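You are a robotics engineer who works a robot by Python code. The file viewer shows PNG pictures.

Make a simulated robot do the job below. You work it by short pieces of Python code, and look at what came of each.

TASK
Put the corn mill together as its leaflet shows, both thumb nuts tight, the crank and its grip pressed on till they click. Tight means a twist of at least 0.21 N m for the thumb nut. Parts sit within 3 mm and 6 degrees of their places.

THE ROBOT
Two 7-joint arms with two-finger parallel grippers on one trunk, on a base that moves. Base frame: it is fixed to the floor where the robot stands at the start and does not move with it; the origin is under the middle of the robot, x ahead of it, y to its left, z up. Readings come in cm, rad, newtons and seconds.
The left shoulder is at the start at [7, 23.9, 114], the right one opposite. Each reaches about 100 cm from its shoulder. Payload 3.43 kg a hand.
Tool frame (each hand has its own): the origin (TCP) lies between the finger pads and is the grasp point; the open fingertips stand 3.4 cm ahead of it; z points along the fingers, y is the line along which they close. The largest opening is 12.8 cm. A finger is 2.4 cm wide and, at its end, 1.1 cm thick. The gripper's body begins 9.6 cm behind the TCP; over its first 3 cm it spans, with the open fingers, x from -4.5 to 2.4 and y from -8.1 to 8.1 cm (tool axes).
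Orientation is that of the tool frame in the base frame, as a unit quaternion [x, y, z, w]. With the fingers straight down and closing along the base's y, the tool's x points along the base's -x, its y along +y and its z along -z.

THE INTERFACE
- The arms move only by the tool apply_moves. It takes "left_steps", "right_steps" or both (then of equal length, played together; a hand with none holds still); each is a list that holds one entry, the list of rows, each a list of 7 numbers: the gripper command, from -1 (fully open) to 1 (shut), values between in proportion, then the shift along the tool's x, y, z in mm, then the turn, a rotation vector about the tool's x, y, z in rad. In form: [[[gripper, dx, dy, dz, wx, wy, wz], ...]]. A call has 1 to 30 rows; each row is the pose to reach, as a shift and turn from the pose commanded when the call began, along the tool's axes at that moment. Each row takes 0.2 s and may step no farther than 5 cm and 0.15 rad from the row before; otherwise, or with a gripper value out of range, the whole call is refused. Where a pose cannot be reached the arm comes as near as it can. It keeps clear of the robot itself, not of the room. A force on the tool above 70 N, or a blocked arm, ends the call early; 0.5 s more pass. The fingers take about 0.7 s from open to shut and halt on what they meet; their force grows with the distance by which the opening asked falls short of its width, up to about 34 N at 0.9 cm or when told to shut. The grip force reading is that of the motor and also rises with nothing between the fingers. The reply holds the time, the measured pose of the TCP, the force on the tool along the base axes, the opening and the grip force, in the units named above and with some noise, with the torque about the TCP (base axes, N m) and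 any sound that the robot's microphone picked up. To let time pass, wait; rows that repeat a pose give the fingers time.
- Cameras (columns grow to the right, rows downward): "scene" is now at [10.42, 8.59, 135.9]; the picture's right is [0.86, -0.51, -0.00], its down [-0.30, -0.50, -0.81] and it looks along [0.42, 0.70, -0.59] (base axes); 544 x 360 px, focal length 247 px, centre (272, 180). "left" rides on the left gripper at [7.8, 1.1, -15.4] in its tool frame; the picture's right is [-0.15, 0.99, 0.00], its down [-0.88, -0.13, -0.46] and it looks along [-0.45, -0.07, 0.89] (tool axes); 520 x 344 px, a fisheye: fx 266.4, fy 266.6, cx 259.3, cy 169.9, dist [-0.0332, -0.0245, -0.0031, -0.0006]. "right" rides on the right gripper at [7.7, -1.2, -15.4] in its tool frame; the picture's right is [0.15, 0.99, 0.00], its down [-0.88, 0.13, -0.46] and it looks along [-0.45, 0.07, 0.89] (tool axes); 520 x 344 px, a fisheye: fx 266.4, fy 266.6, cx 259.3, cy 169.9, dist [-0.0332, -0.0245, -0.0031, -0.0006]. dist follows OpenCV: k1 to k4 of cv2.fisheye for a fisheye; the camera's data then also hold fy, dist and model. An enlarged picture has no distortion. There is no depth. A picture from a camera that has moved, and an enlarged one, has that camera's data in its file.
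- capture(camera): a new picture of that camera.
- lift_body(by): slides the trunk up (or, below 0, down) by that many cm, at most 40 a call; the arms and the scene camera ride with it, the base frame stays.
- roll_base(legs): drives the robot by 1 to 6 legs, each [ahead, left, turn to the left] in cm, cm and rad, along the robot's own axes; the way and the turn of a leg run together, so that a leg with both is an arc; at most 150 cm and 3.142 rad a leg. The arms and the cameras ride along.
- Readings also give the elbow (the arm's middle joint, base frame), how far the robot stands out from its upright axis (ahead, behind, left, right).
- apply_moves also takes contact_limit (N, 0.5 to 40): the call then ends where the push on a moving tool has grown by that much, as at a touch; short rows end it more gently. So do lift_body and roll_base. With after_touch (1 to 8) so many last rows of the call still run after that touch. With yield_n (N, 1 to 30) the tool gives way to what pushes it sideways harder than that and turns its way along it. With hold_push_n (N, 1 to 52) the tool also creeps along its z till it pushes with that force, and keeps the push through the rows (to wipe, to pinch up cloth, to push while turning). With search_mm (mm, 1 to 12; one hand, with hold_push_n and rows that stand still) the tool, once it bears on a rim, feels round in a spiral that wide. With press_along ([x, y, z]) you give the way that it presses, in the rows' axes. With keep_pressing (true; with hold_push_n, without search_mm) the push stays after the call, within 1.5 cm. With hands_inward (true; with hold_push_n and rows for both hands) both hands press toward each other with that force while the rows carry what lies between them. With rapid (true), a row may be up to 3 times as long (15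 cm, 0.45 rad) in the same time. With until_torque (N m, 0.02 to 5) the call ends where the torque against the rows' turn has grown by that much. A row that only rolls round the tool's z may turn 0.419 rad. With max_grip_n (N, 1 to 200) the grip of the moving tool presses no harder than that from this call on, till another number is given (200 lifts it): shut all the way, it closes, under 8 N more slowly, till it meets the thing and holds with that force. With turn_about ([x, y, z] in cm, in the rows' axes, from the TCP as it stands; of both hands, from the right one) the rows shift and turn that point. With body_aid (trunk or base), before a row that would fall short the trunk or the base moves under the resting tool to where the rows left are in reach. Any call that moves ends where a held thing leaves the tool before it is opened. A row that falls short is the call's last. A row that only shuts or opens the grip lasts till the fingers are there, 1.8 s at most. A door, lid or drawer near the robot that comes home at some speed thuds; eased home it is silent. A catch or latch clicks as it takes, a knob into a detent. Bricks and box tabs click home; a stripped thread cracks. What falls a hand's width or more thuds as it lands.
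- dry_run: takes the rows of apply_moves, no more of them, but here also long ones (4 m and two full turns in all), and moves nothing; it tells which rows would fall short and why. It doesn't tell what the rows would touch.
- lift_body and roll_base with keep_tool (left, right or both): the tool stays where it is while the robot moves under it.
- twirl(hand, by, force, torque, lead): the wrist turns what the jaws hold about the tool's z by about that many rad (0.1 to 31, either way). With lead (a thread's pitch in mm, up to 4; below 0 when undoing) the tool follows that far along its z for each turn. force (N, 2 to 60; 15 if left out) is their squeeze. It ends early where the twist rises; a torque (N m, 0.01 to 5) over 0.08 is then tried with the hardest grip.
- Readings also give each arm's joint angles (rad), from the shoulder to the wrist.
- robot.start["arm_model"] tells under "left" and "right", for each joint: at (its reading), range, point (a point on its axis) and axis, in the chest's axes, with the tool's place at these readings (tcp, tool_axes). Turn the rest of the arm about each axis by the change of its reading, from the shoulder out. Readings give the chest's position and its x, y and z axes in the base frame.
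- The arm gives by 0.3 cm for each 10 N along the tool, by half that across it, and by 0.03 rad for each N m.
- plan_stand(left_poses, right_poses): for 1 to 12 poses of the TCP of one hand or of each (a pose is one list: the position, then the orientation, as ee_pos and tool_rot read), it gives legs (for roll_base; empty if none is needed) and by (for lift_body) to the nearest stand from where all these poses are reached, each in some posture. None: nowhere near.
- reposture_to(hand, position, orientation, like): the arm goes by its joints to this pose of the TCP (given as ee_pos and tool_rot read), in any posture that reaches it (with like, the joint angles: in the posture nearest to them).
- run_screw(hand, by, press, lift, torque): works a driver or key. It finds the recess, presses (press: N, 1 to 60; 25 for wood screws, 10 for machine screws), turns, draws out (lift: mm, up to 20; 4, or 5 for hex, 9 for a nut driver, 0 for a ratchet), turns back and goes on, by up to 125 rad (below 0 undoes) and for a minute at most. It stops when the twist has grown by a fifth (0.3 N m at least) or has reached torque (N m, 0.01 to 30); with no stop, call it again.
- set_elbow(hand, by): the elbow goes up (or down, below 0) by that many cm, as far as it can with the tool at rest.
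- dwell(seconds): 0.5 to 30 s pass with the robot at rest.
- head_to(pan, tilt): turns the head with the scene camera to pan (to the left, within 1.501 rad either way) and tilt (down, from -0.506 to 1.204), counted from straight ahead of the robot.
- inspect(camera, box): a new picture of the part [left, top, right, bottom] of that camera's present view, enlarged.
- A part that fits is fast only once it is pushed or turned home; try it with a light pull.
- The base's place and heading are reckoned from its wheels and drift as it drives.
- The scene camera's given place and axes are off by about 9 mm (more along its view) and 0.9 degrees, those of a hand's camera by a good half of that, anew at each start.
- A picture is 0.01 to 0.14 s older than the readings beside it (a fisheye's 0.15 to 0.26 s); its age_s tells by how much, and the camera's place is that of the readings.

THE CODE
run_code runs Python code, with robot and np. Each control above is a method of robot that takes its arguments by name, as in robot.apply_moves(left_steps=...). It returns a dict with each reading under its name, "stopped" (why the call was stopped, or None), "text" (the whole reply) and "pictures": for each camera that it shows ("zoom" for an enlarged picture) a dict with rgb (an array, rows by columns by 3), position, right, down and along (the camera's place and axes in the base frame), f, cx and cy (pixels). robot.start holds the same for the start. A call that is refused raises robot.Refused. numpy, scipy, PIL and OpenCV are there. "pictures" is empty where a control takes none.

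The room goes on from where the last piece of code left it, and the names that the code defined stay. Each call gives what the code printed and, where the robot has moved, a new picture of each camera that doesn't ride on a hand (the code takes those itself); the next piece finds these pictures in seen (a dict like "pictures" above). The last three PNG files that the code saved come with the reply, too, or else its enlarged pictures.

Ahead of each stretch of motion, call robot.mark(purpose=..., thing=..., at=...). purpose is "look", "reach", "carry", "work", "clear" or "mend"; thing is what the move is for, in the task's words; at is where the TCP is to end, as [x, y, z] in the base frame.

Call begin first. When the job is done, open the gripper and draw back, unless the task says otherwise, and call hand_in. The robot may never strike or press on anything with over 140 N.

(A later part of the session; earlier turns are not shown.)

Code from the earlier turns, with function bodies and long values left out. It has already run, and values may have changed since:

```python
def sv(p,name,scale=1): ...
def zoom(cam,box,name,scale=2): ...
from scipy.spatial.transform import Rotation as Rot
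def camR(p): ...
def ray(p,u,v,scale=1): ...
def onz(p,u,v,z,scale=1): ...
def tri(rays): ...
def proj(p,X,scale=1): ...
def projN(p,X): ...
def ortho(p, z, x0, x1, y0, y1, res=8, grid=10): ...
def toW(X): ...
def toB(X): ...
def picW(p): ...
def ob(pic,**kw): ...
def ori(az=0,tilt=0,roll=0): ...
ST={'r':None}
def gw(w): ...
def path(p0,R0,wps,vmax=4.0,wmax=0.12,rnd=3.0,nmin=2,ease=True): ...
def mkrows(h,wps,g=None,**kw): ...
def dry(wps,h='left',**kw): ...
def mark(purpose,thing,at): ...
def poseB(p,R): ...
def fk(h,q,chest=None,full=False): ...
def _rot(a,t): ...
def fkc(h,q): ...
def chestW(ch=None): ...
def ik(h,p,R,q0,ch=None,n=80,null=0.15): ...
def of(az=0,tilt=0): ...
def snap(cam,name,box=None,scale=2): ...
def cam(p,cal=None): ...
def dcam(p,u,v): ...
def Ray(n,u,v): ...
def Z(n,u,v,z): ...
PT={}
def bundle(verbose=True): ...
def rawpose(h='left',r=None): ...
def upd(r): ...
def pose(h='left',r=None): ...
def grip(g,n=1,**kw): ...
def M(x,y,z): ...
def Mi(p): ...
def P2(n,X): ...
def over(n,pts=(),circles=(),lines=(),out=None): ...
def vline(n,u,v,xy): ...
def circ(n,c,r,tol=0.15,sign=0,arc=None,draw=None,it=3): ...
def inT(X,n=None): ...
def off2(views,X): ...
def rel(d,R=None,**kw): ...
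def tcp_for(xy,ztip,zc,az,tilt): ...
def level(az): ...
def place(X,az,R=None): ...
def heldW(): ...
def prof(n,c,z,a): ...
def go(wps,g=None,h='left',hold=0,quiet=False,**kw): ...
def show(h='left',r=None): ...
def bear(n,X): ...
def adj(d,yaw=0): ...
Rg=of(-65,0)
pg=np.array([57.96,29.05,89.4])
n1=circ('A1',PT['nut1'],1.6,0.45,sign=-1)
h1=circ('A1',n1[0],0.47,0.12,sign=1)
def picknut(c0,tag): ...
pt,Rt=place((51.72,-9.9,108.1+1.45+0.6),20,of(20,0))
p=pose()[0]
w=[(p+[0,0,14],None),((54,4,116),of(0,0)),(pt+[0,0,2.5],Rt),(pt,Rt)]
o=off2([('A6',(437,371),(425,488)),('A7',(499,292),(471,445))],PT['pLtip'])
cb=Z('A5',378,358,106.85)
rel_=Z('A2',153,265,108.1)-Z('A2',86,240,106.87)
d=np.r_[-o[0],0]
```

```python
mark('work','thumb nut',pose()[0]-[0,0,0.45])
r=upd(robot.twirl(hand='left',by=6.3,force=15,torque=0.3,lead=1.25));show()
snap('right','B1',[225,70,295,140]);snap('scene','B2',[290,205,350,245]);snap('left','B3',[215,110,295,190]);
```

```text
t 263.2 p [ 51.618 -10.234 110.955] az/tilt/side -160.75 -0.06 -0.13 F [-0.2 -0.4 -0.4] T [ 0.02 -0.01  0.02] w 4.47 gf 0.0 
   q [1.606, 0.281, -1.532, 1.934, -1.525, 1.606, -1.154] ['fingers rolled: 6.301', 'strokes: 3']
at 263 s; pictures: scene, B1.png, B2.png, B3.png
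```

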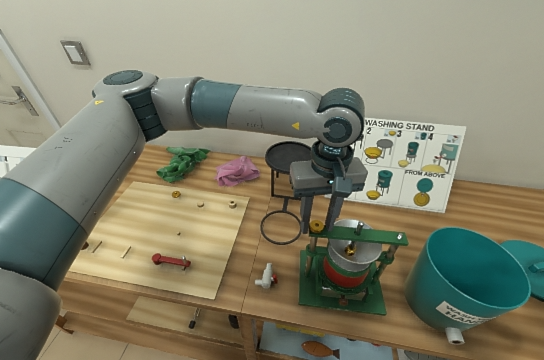

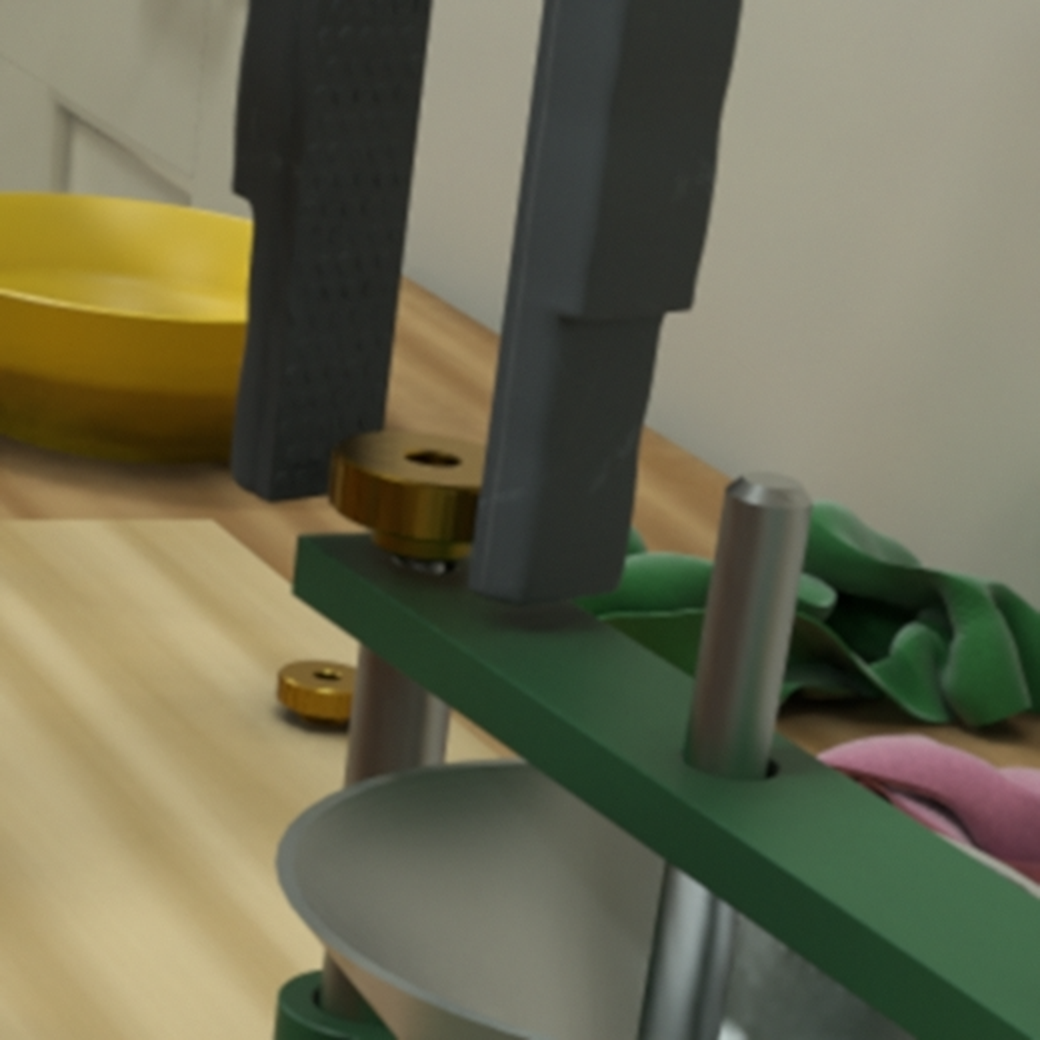

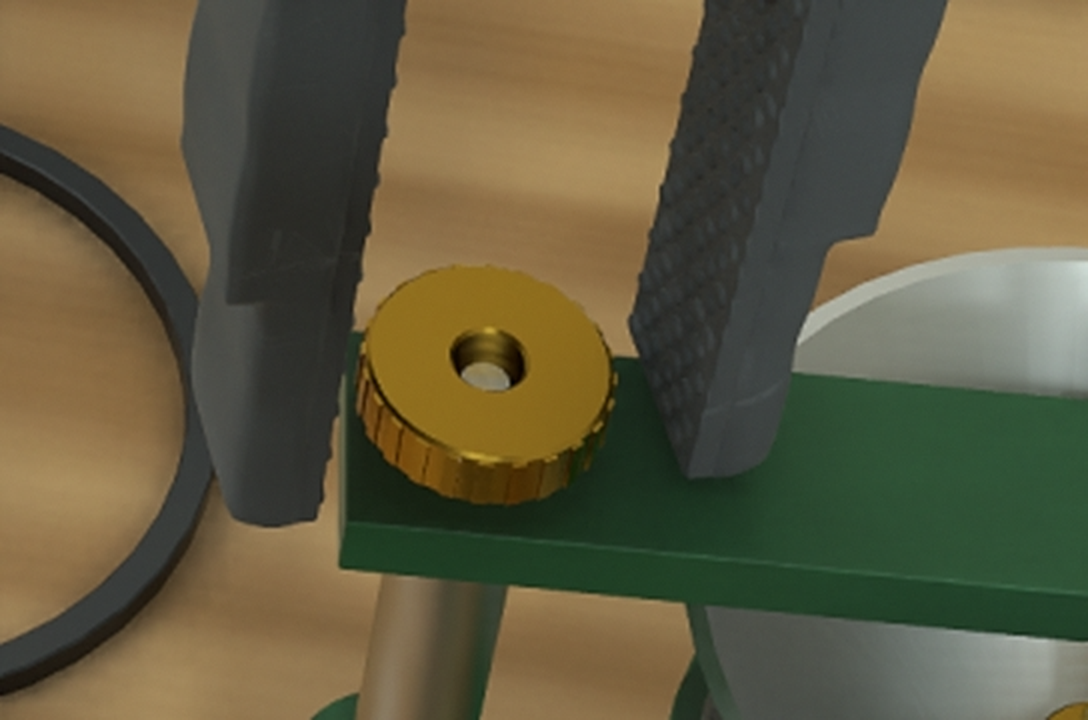

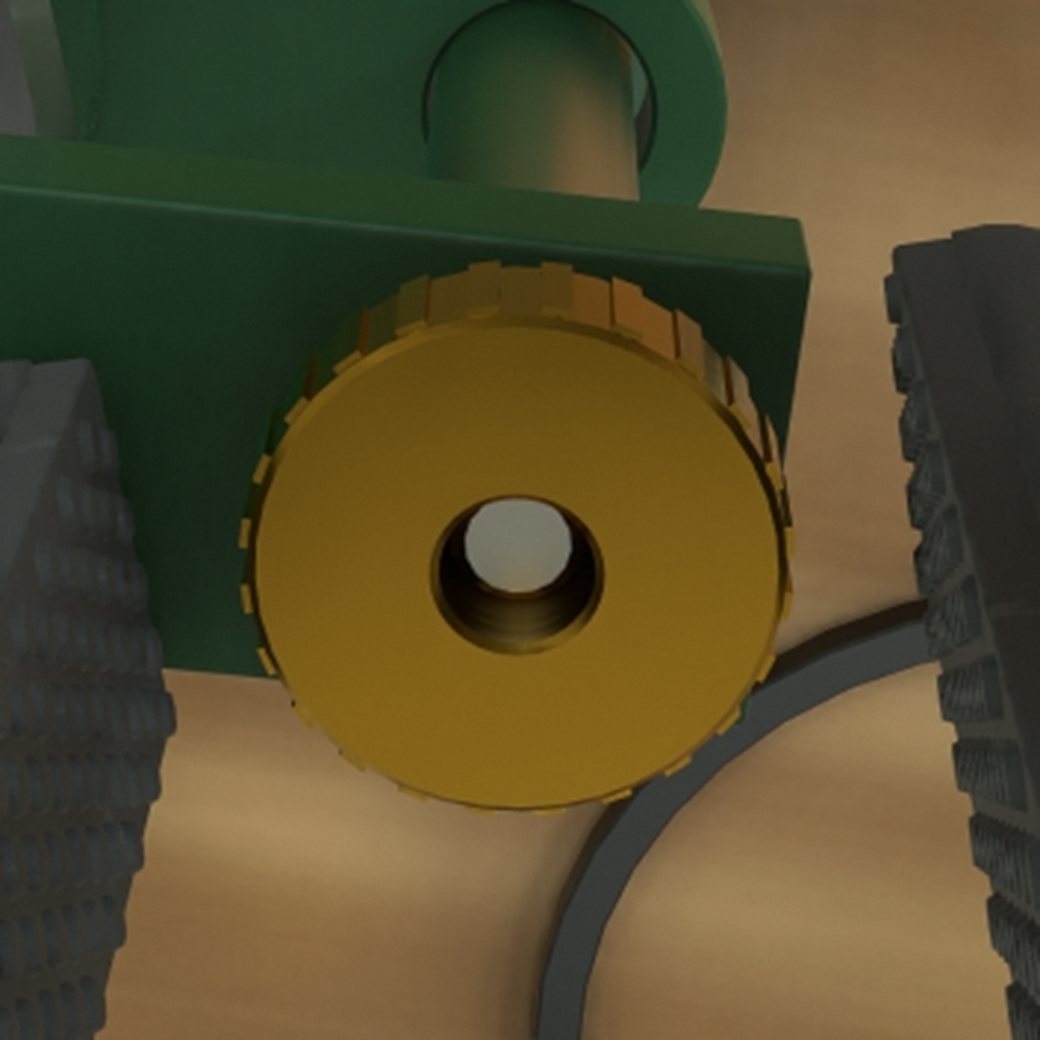

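```python
print(toW(ST['r']['left_elbow']))
r=upd(robot.twirl(hand='left',by=26,force=15,torque=0.3,lead=1.25));show();print(toW(ST['r']['left_elbow']))
snap('right','B4',[225,70,295,140]);snap('scene','B5',[290,205,350,245]);snap('left','B6',[215,110,295,190]);
```

```text
[ 50.855  23.949 133.6  ]
t 305.5 p [ 51.721 -10.13  110.821] az/tilt/side -58.03 -1.26 0.30 F [ 0.8  0.1 -0.2] T [-0.016 -0.012  0.02 ] w 4.46 gf 0.1 
   q [1.494, 0.26, -1.405, 1.92, -1.585, 1.752, 0.639] ['fingers rolled: 12.828', 'strokes: 7', 'stopped: the twist at the wrist rose to the torque asked for']
[ 50.803  23.035 129.14 ]
at 306 s; pictures: scene, B4.png, B5.png, B6.png
```

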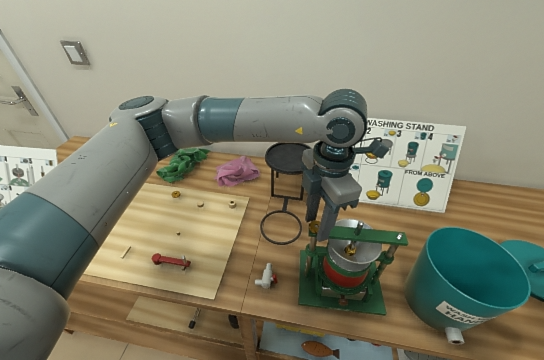

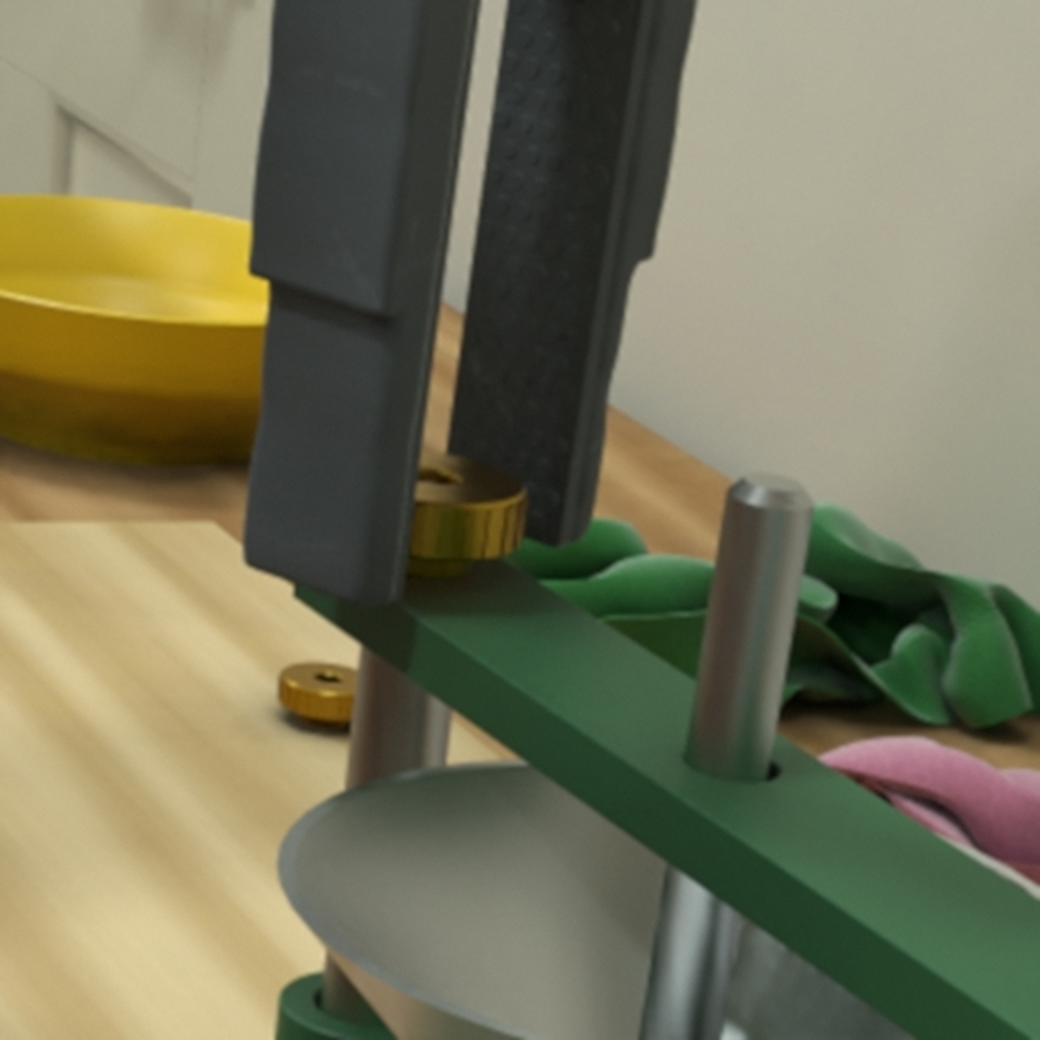

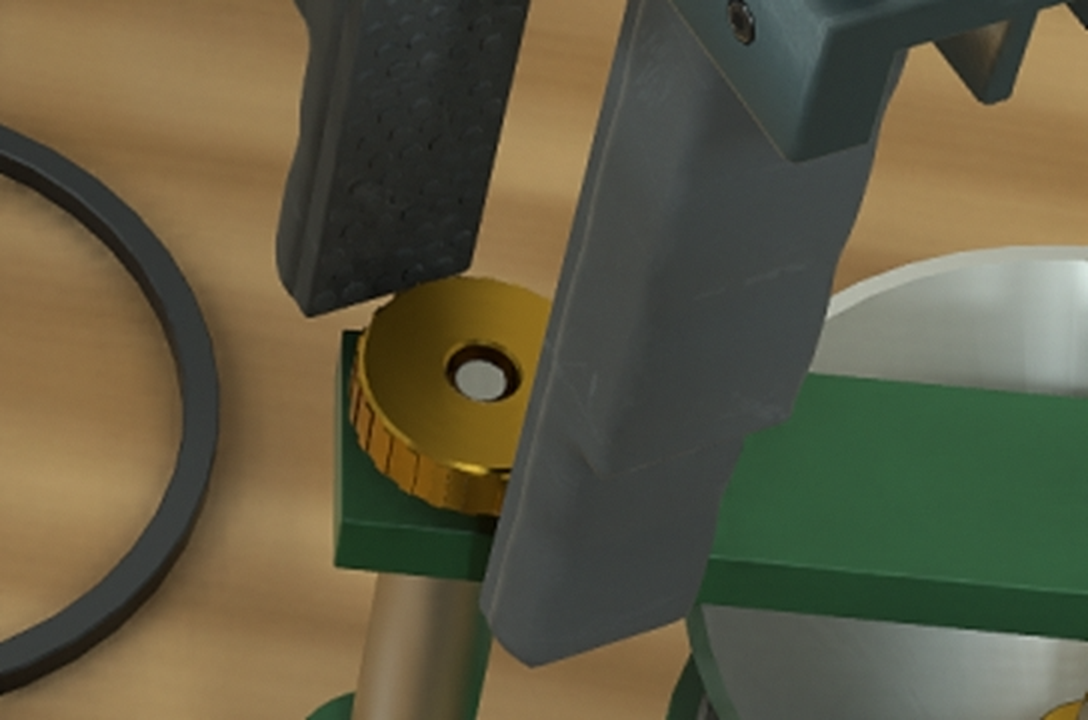

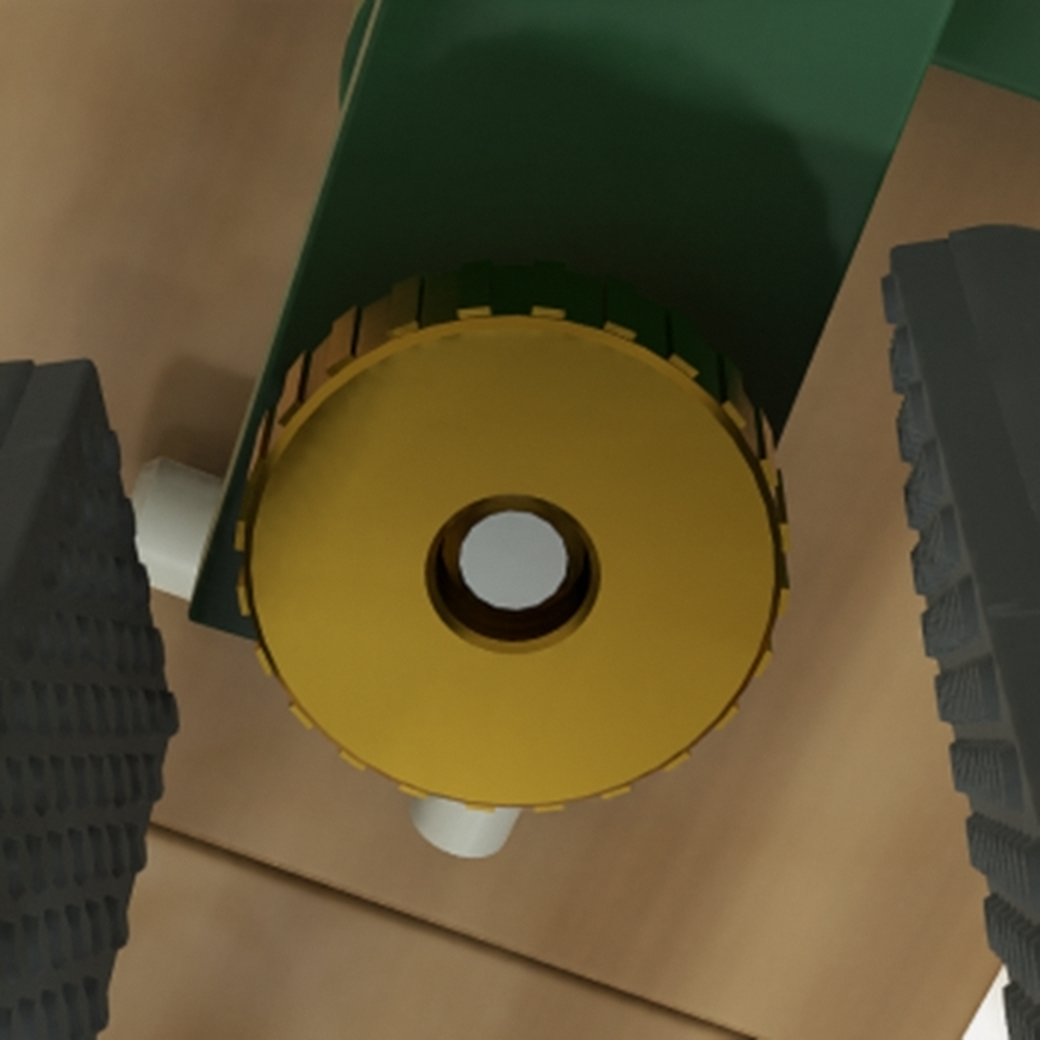

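```python
grip(1,max_grip_n=200)
rows=[[1,0,0,0,0,0,0.01*(i+1)] for i in range(25)]
r=upd(robot.apply_moves(left_steps=[rows],until_torque=0.3));show()
```

```text
t 306.1 p [ 51.732 -10.073 110.926] az/tilt/side -58.04 -1.30 0.31 F [ 0.6  2.  -0.4] T [-0.084  0.012  0.   ] w 2.82 gf 33.5 
   q [1.494, 0.26, -1.405, 1.92, -1.583, 1.752, 0.641] []
t 310.8 p [ 51.753 -10.252 110.819] az/tilt/side -63.03 -1.34 0.17 F [0.3 1.2 0.1] T [-0.07 -0.04 -0.08] w 2.82 gf 33.4 
   q [1.539, 0.264, -1.461, 1.916, -1.557, 1.698, 0.55] ['stopped in row 12 (left hand): the torque grew by the amount asked; the commanded pose is now the measured one']
at 311 s; pictures: scene
```

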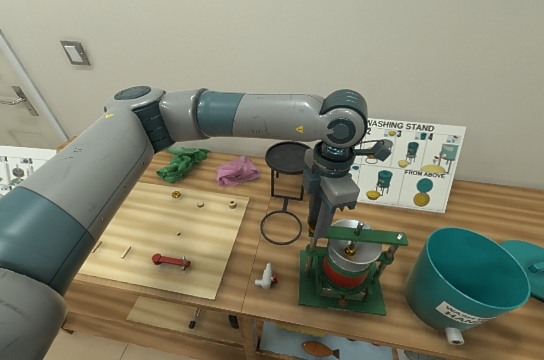

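```python
p=pose()[0]
mark('clear','thumb nut',p+[0,0,5])
grip(gw(4.8))
Rg=of(-20,0);pg=np.array([73.5,40.66,89.4])
mark('reach','thumb nut',pg)
w=[(p+[0,0,6],None),((60,8,115),of(-45,0)),(pg+[-1,-2,12],Rg),(pg+[0,0,2.3],Rg)]
go(w,rnd=2.5,hold=2)
snap('left','C1',[205,90,315,200],0)
n1=circ('C1',PT['nut2'],1.436,0.5,sign=-1);h1=circ('C1',n1[0],0.48,0.1,sign=1);print(n1,h1,inT(h1[0]));over('C1',circles=[n1[:2],h1[:2]])
snap('scene','C2',[300,200,420,275]);snap('right','C3',[235,85,325,175]);
```

```text
t 311.3 p [ 51.712 -10.173 110.726] az/tilt/side -62.61 -1.53 0.18 F [ 0.5 -0.8  0.1] T [-0.05 -0.   -0.04] w 4.83 gf 0.0 
   q [1.539, 0.264, -1.461, 1.915, -1.555, 1.698, 0.559] []
t 316.5 p [73.633 40.478 91.685] az/tilt/side -20.08 0.18 -0.04 F [-0.6  0.7 -0.5] T [ 0.002 -0.036 -0.02 ] w 4.83 gf 0.1 
   q [1.297, 0.784, -1.508, 0.953, -1.653, 1.346, -0.18] []
(array([73.608, 40.501, 87.05 ]), 1.442, 104) (array([73.601, 40.502, 87.05 ]), 0.483, 144) [-0.052 -0.015  4.636]
at 316 s; pictures: scene, C1.png, C2.png, C3.png
```

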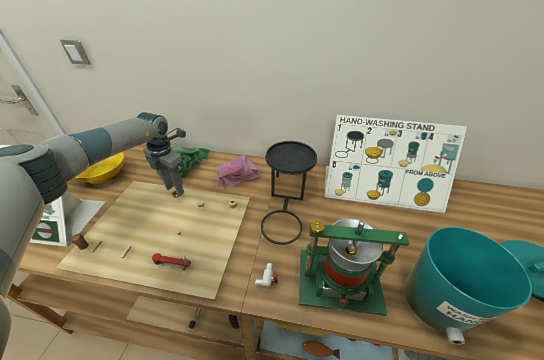

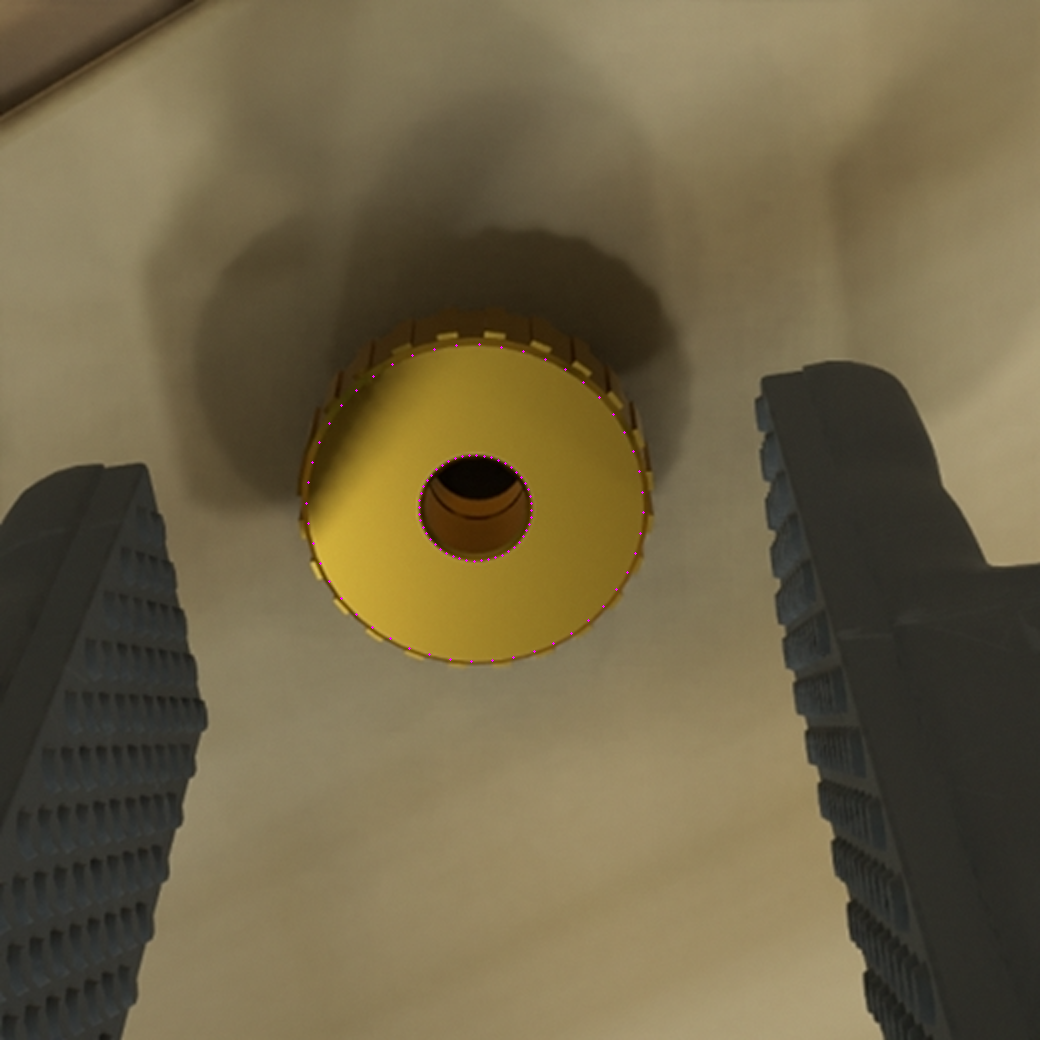

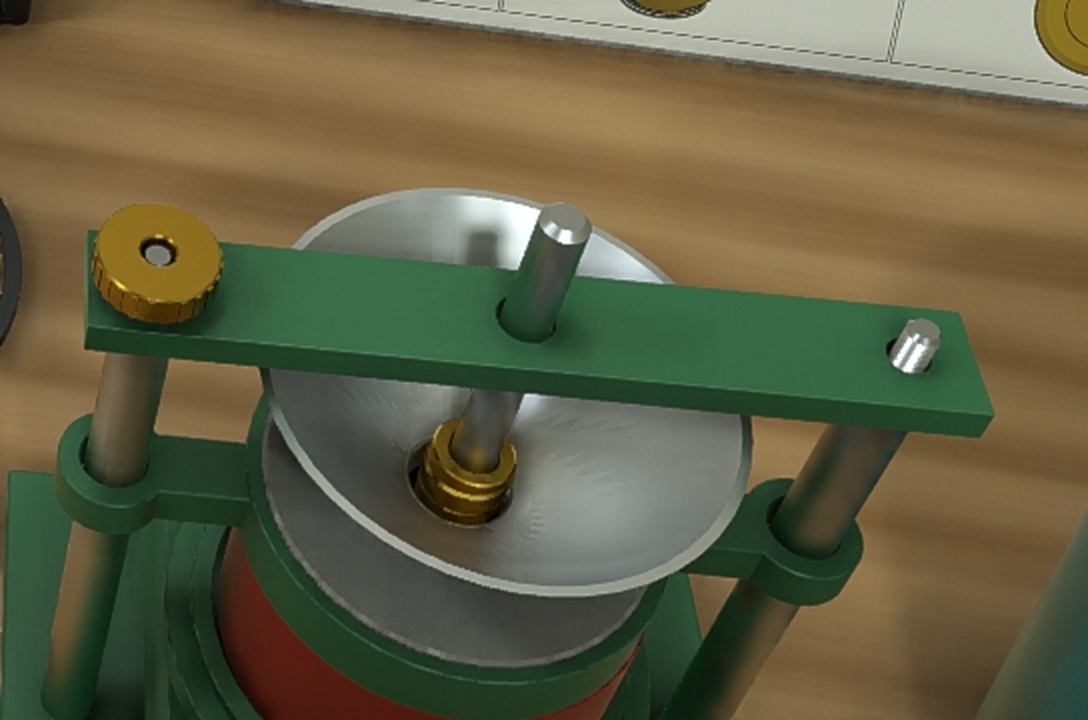

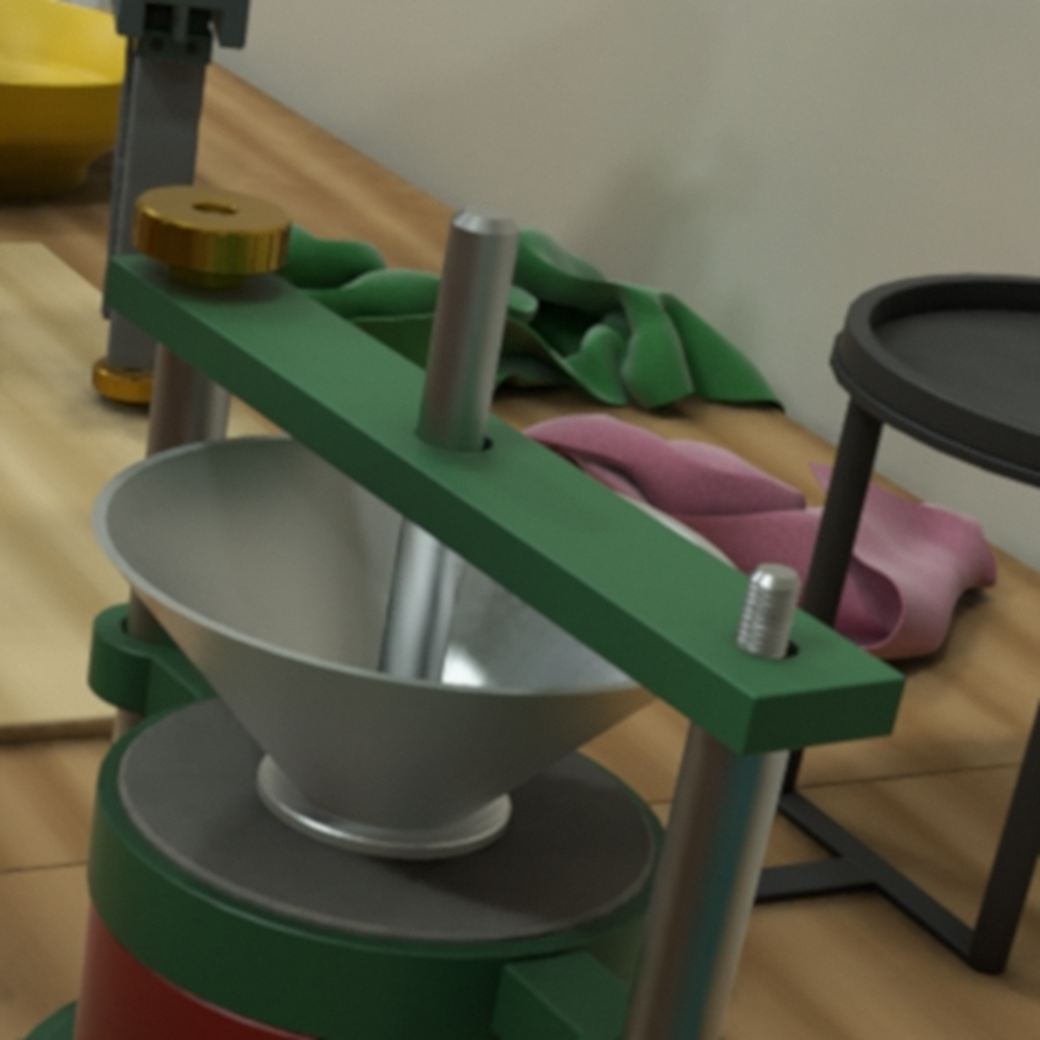

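```python
show()
print(h1[0])
snap('left','a0'); snap('scene','a1')
```

```text
t 316.5 p [73.633 40.478 91.685] az/tilt/side -20.08 0.18 -0.04 F [-0.6  0.7 -0.5] T [ 0.002 -0.036 -0.02 ] w 4.83 gf 0.1 
   q [1.297, 0.784, -1.508, 0.953, -1.653, 1.346, -0.18] []
[73.601 40.502 87.05 ]
at 316 s; pictures: a0.png, a1.png
```

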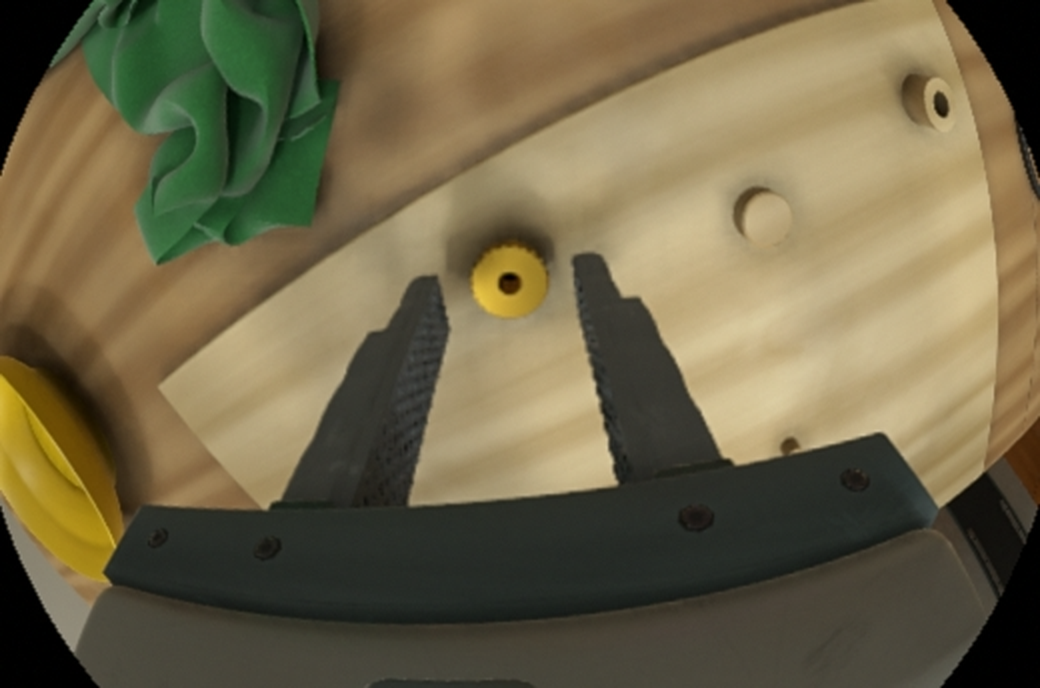

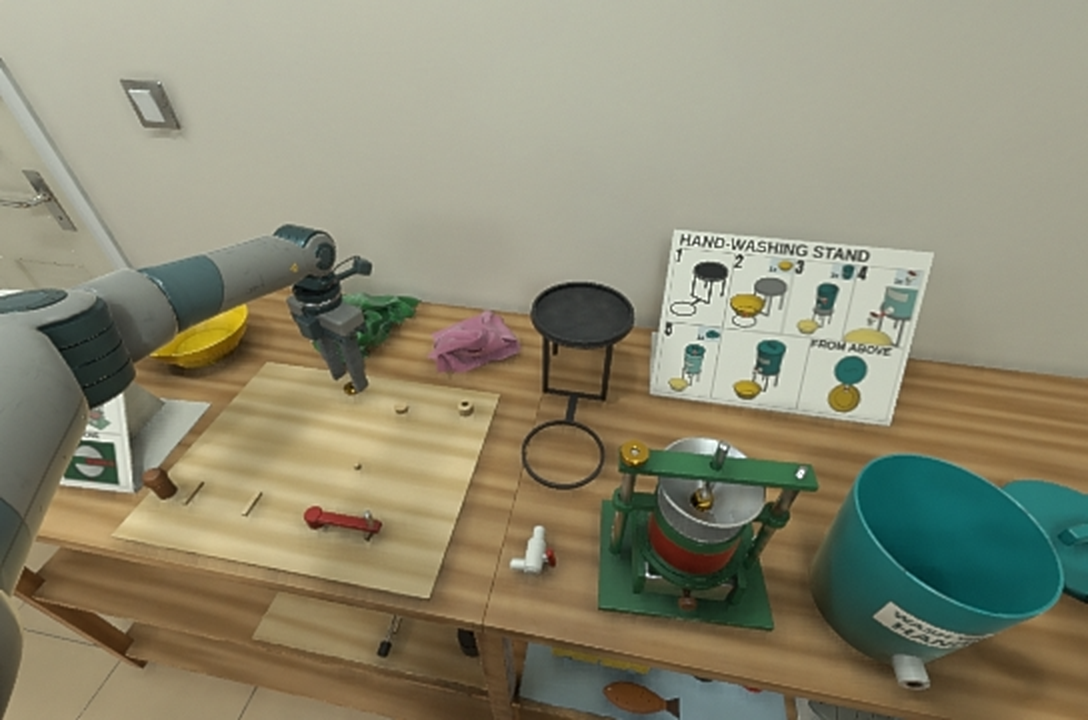

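```python
HELD=picknut(h1[0],'C4');print(HELD)
pt,Rt=place((53.2,-27.85,110.15),20,of(20,0));p,R=pose()
WP=[(p+[0,0,14],None),((60,5,118.5),of(5,0)),((pt[0]+1,pt[1]+3,118.5),Rt),(pt+[0,0,2.5],Rt),(pt,Rt)]
print(pt);print(dry(WP))
```

```text
t 318.0 p [73.543 40.748 89.349] az/tilt/side -20.19 0.22 -0.09 F [-0.3  0.   0.4] T [0.004 0.028 0.03 ] w 4.83 gf 0.0 
   q [1.264, 0.761, -1.508, 0.906, -1.653, 1.311, -0.206] []
(array([73.568, 40.737, 87.05 ]), 1.426, 115) [ 0.019 -0.002  2.299]
t 319.3 p [73.68  40.748 89.298] az/tilt/side -20.10 0.09 0.00 F [-0.7 -0.2 -0.3] T [0.032 0.024 0.   ] w 2.93 gf 20.6 
   q [1.265, 0.757, -1.508, 0.901, -1.653, 1.314, -0.206] []
(array([73.642, 40.791, 87.05 ]), 1.461, 94) (array([73.602, 40.79 , 87.05 ]), 0.48, 144) [-0.091 -0.012  2.248]
{'c': array([-0.091, -0.012,  2.248]), 'up': array([ 0.002, -0.   , -1.   ])}
[ 53.29  -27.83  112.398]
26 rows: every row is in reach
{'stopped': None, 'text': 'every row is in reach', 'every row is in reach': '', 'pictures': {}}
at 319 s; pictures: scene, C4.png
```

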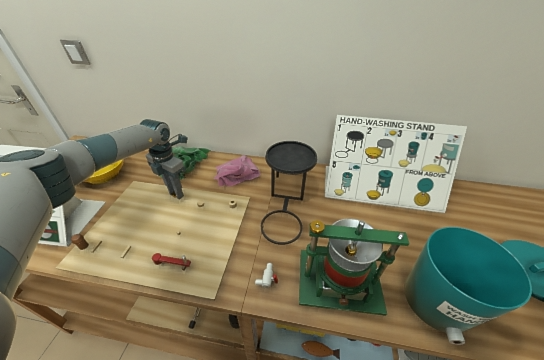

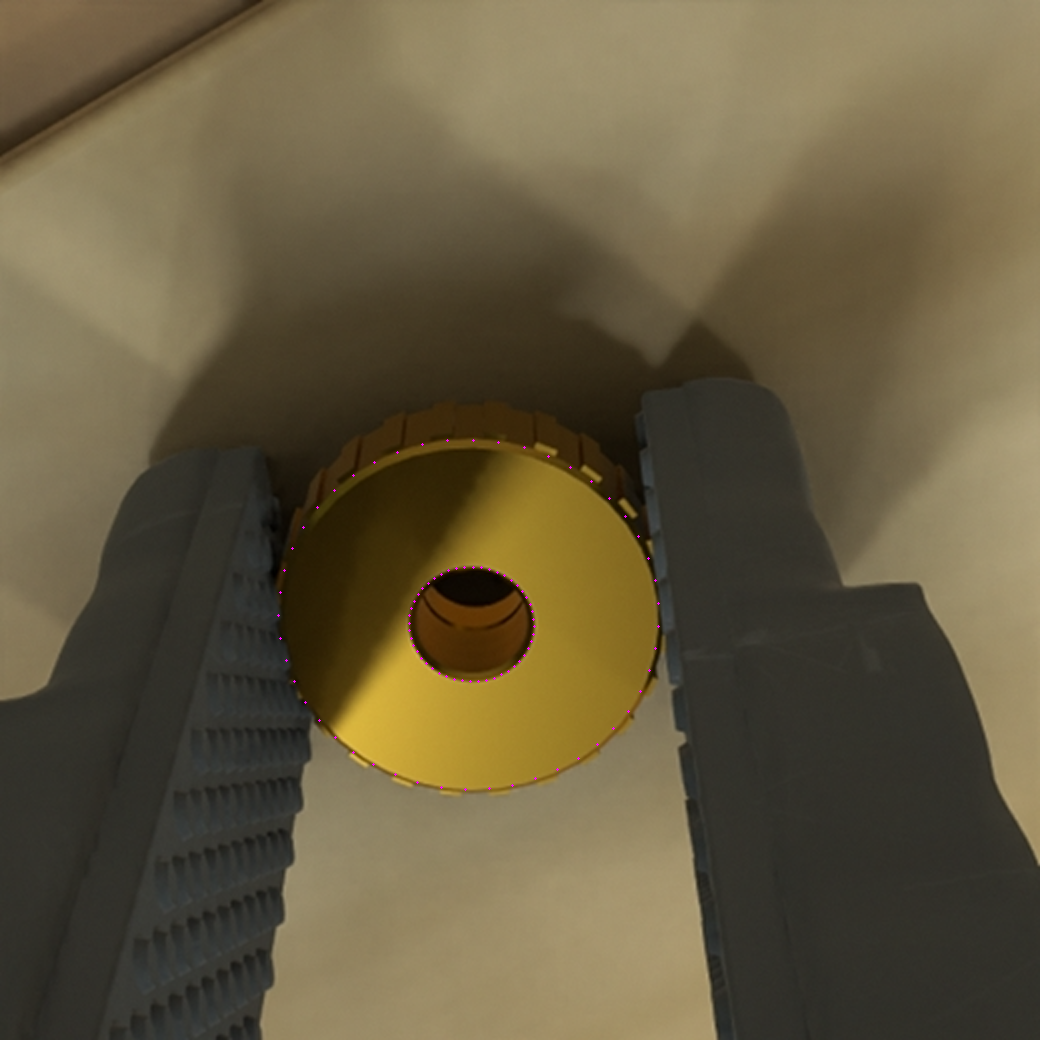

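```python
b=Z('a1',575,380,85);print(b,vline('a1',583,312,b[:2]))
mark('carry','thumb nut',pt)
go(WP)
snap('right','D1',[235,85,345,175]);snap('scene','D2',[365,205,435,260]);snap('left','D3',[205,90,315,200])
```

```text
[85.488  0.586 85.   ] [ 85.539   0.04  101.339]
t 325.1 p [ 52.996 -27.944 112.434] az/tilt/side 19.71 -0.34 -0.07 F [ 0.4 -1.1  1.4] T [ 0.004 -0.022  0.   ] w 2.93 gf 20.0 
   q [1.621, -0.134, -1.511, 1.47, -1.524, 1.623, 1.951] []
at 325 s; pictures: scene, D1.png, D2.png, D3.png
```

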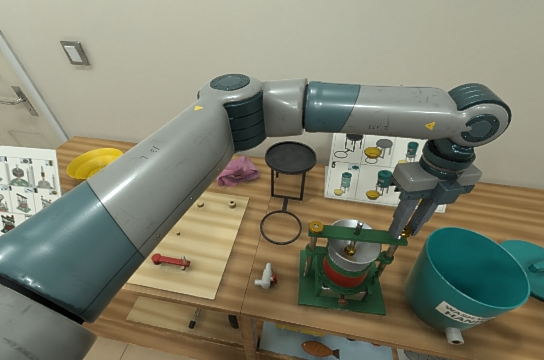

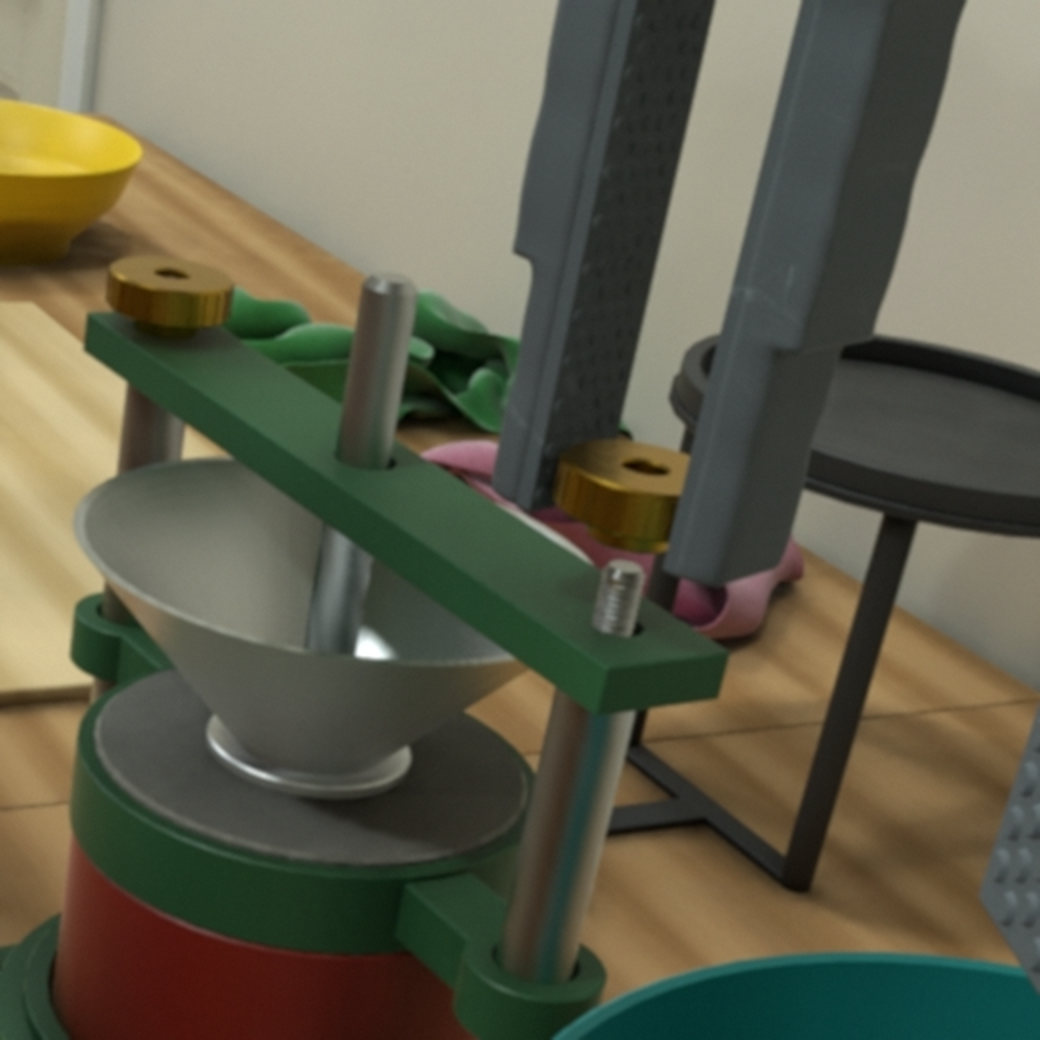

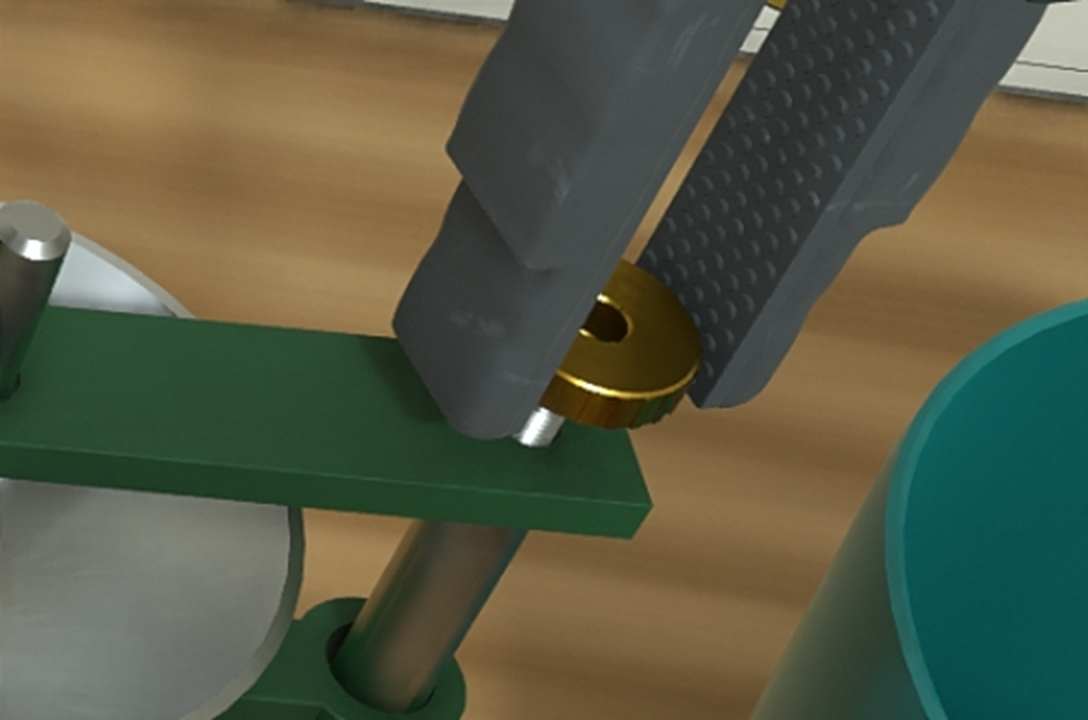

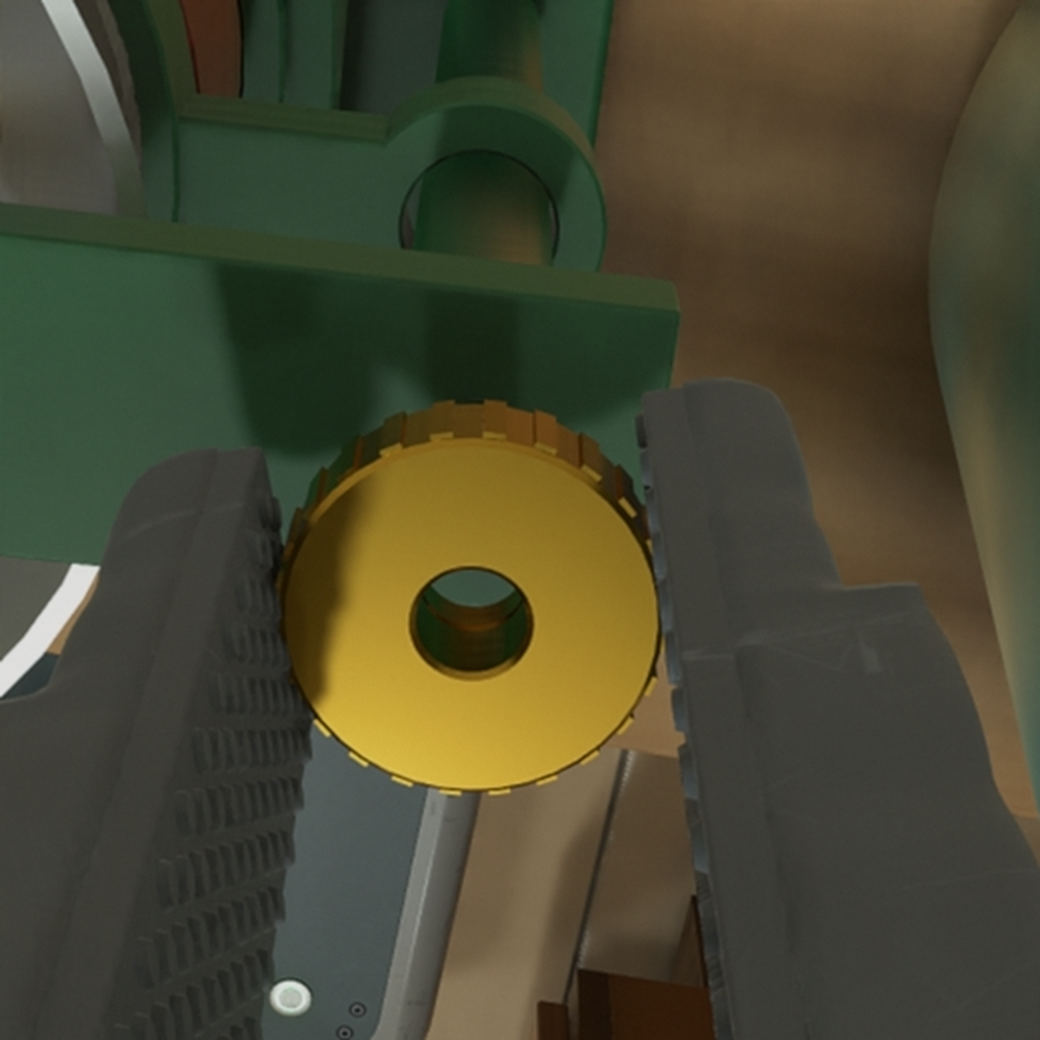

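```python
X=(53.2,-27.8,108)
print(off2([('D1',(645,466),(623,568)),('D2',(602,319),(538,431))],X))
print(off2([('D1',(645,466),(614,627)),('D2',(602,319),(470,525))],X))
print(tri([('D1',645,466),('D2',602,319)]),heldW())
snap('right','D1',[285,115,320,150]);snap('scene','D2',[388,218,416,244])
```

```text
(array([-0.008,  0.037]), array([0.029, 0.027]), array([[-0.786,  0.618],
       [ 0.503,  0.864]]))
(array([-0.184, -0.047]), array([ 0.115, -0.132]), array([[-0.785,  0.62 ],
       [ 0.5  ,  0.866]]))
Traceback (most recent call last):
  File "code92", line 4, in <module>
    print(tri([('D1',645,466),('D2',602,319)]),heldW())
          ~~~^^^^^^^^^^^^^^^^^^^^^^^^^^^^^^^^^
  File "code6", line 20, in tri
    for o,d in rays:
        ^^^
ValueError: too many values to unpack (expected 2)
at 325 s; pictures: none, as the robot has not moved
```

```python
print(tri([Ray('D1',645,466),Ray('D2',602,319)]),heldW())
snap('right','D1',[285,115,320,150]);snap('scene','D2',[388,218,416,244])
```

```text
(array([ 53.019, -27.823, 110.305]), [0.14, 0.14]) [ 52.895 -27.97  110.186]
at 325 s; pictures: D1.png, D2.png
```

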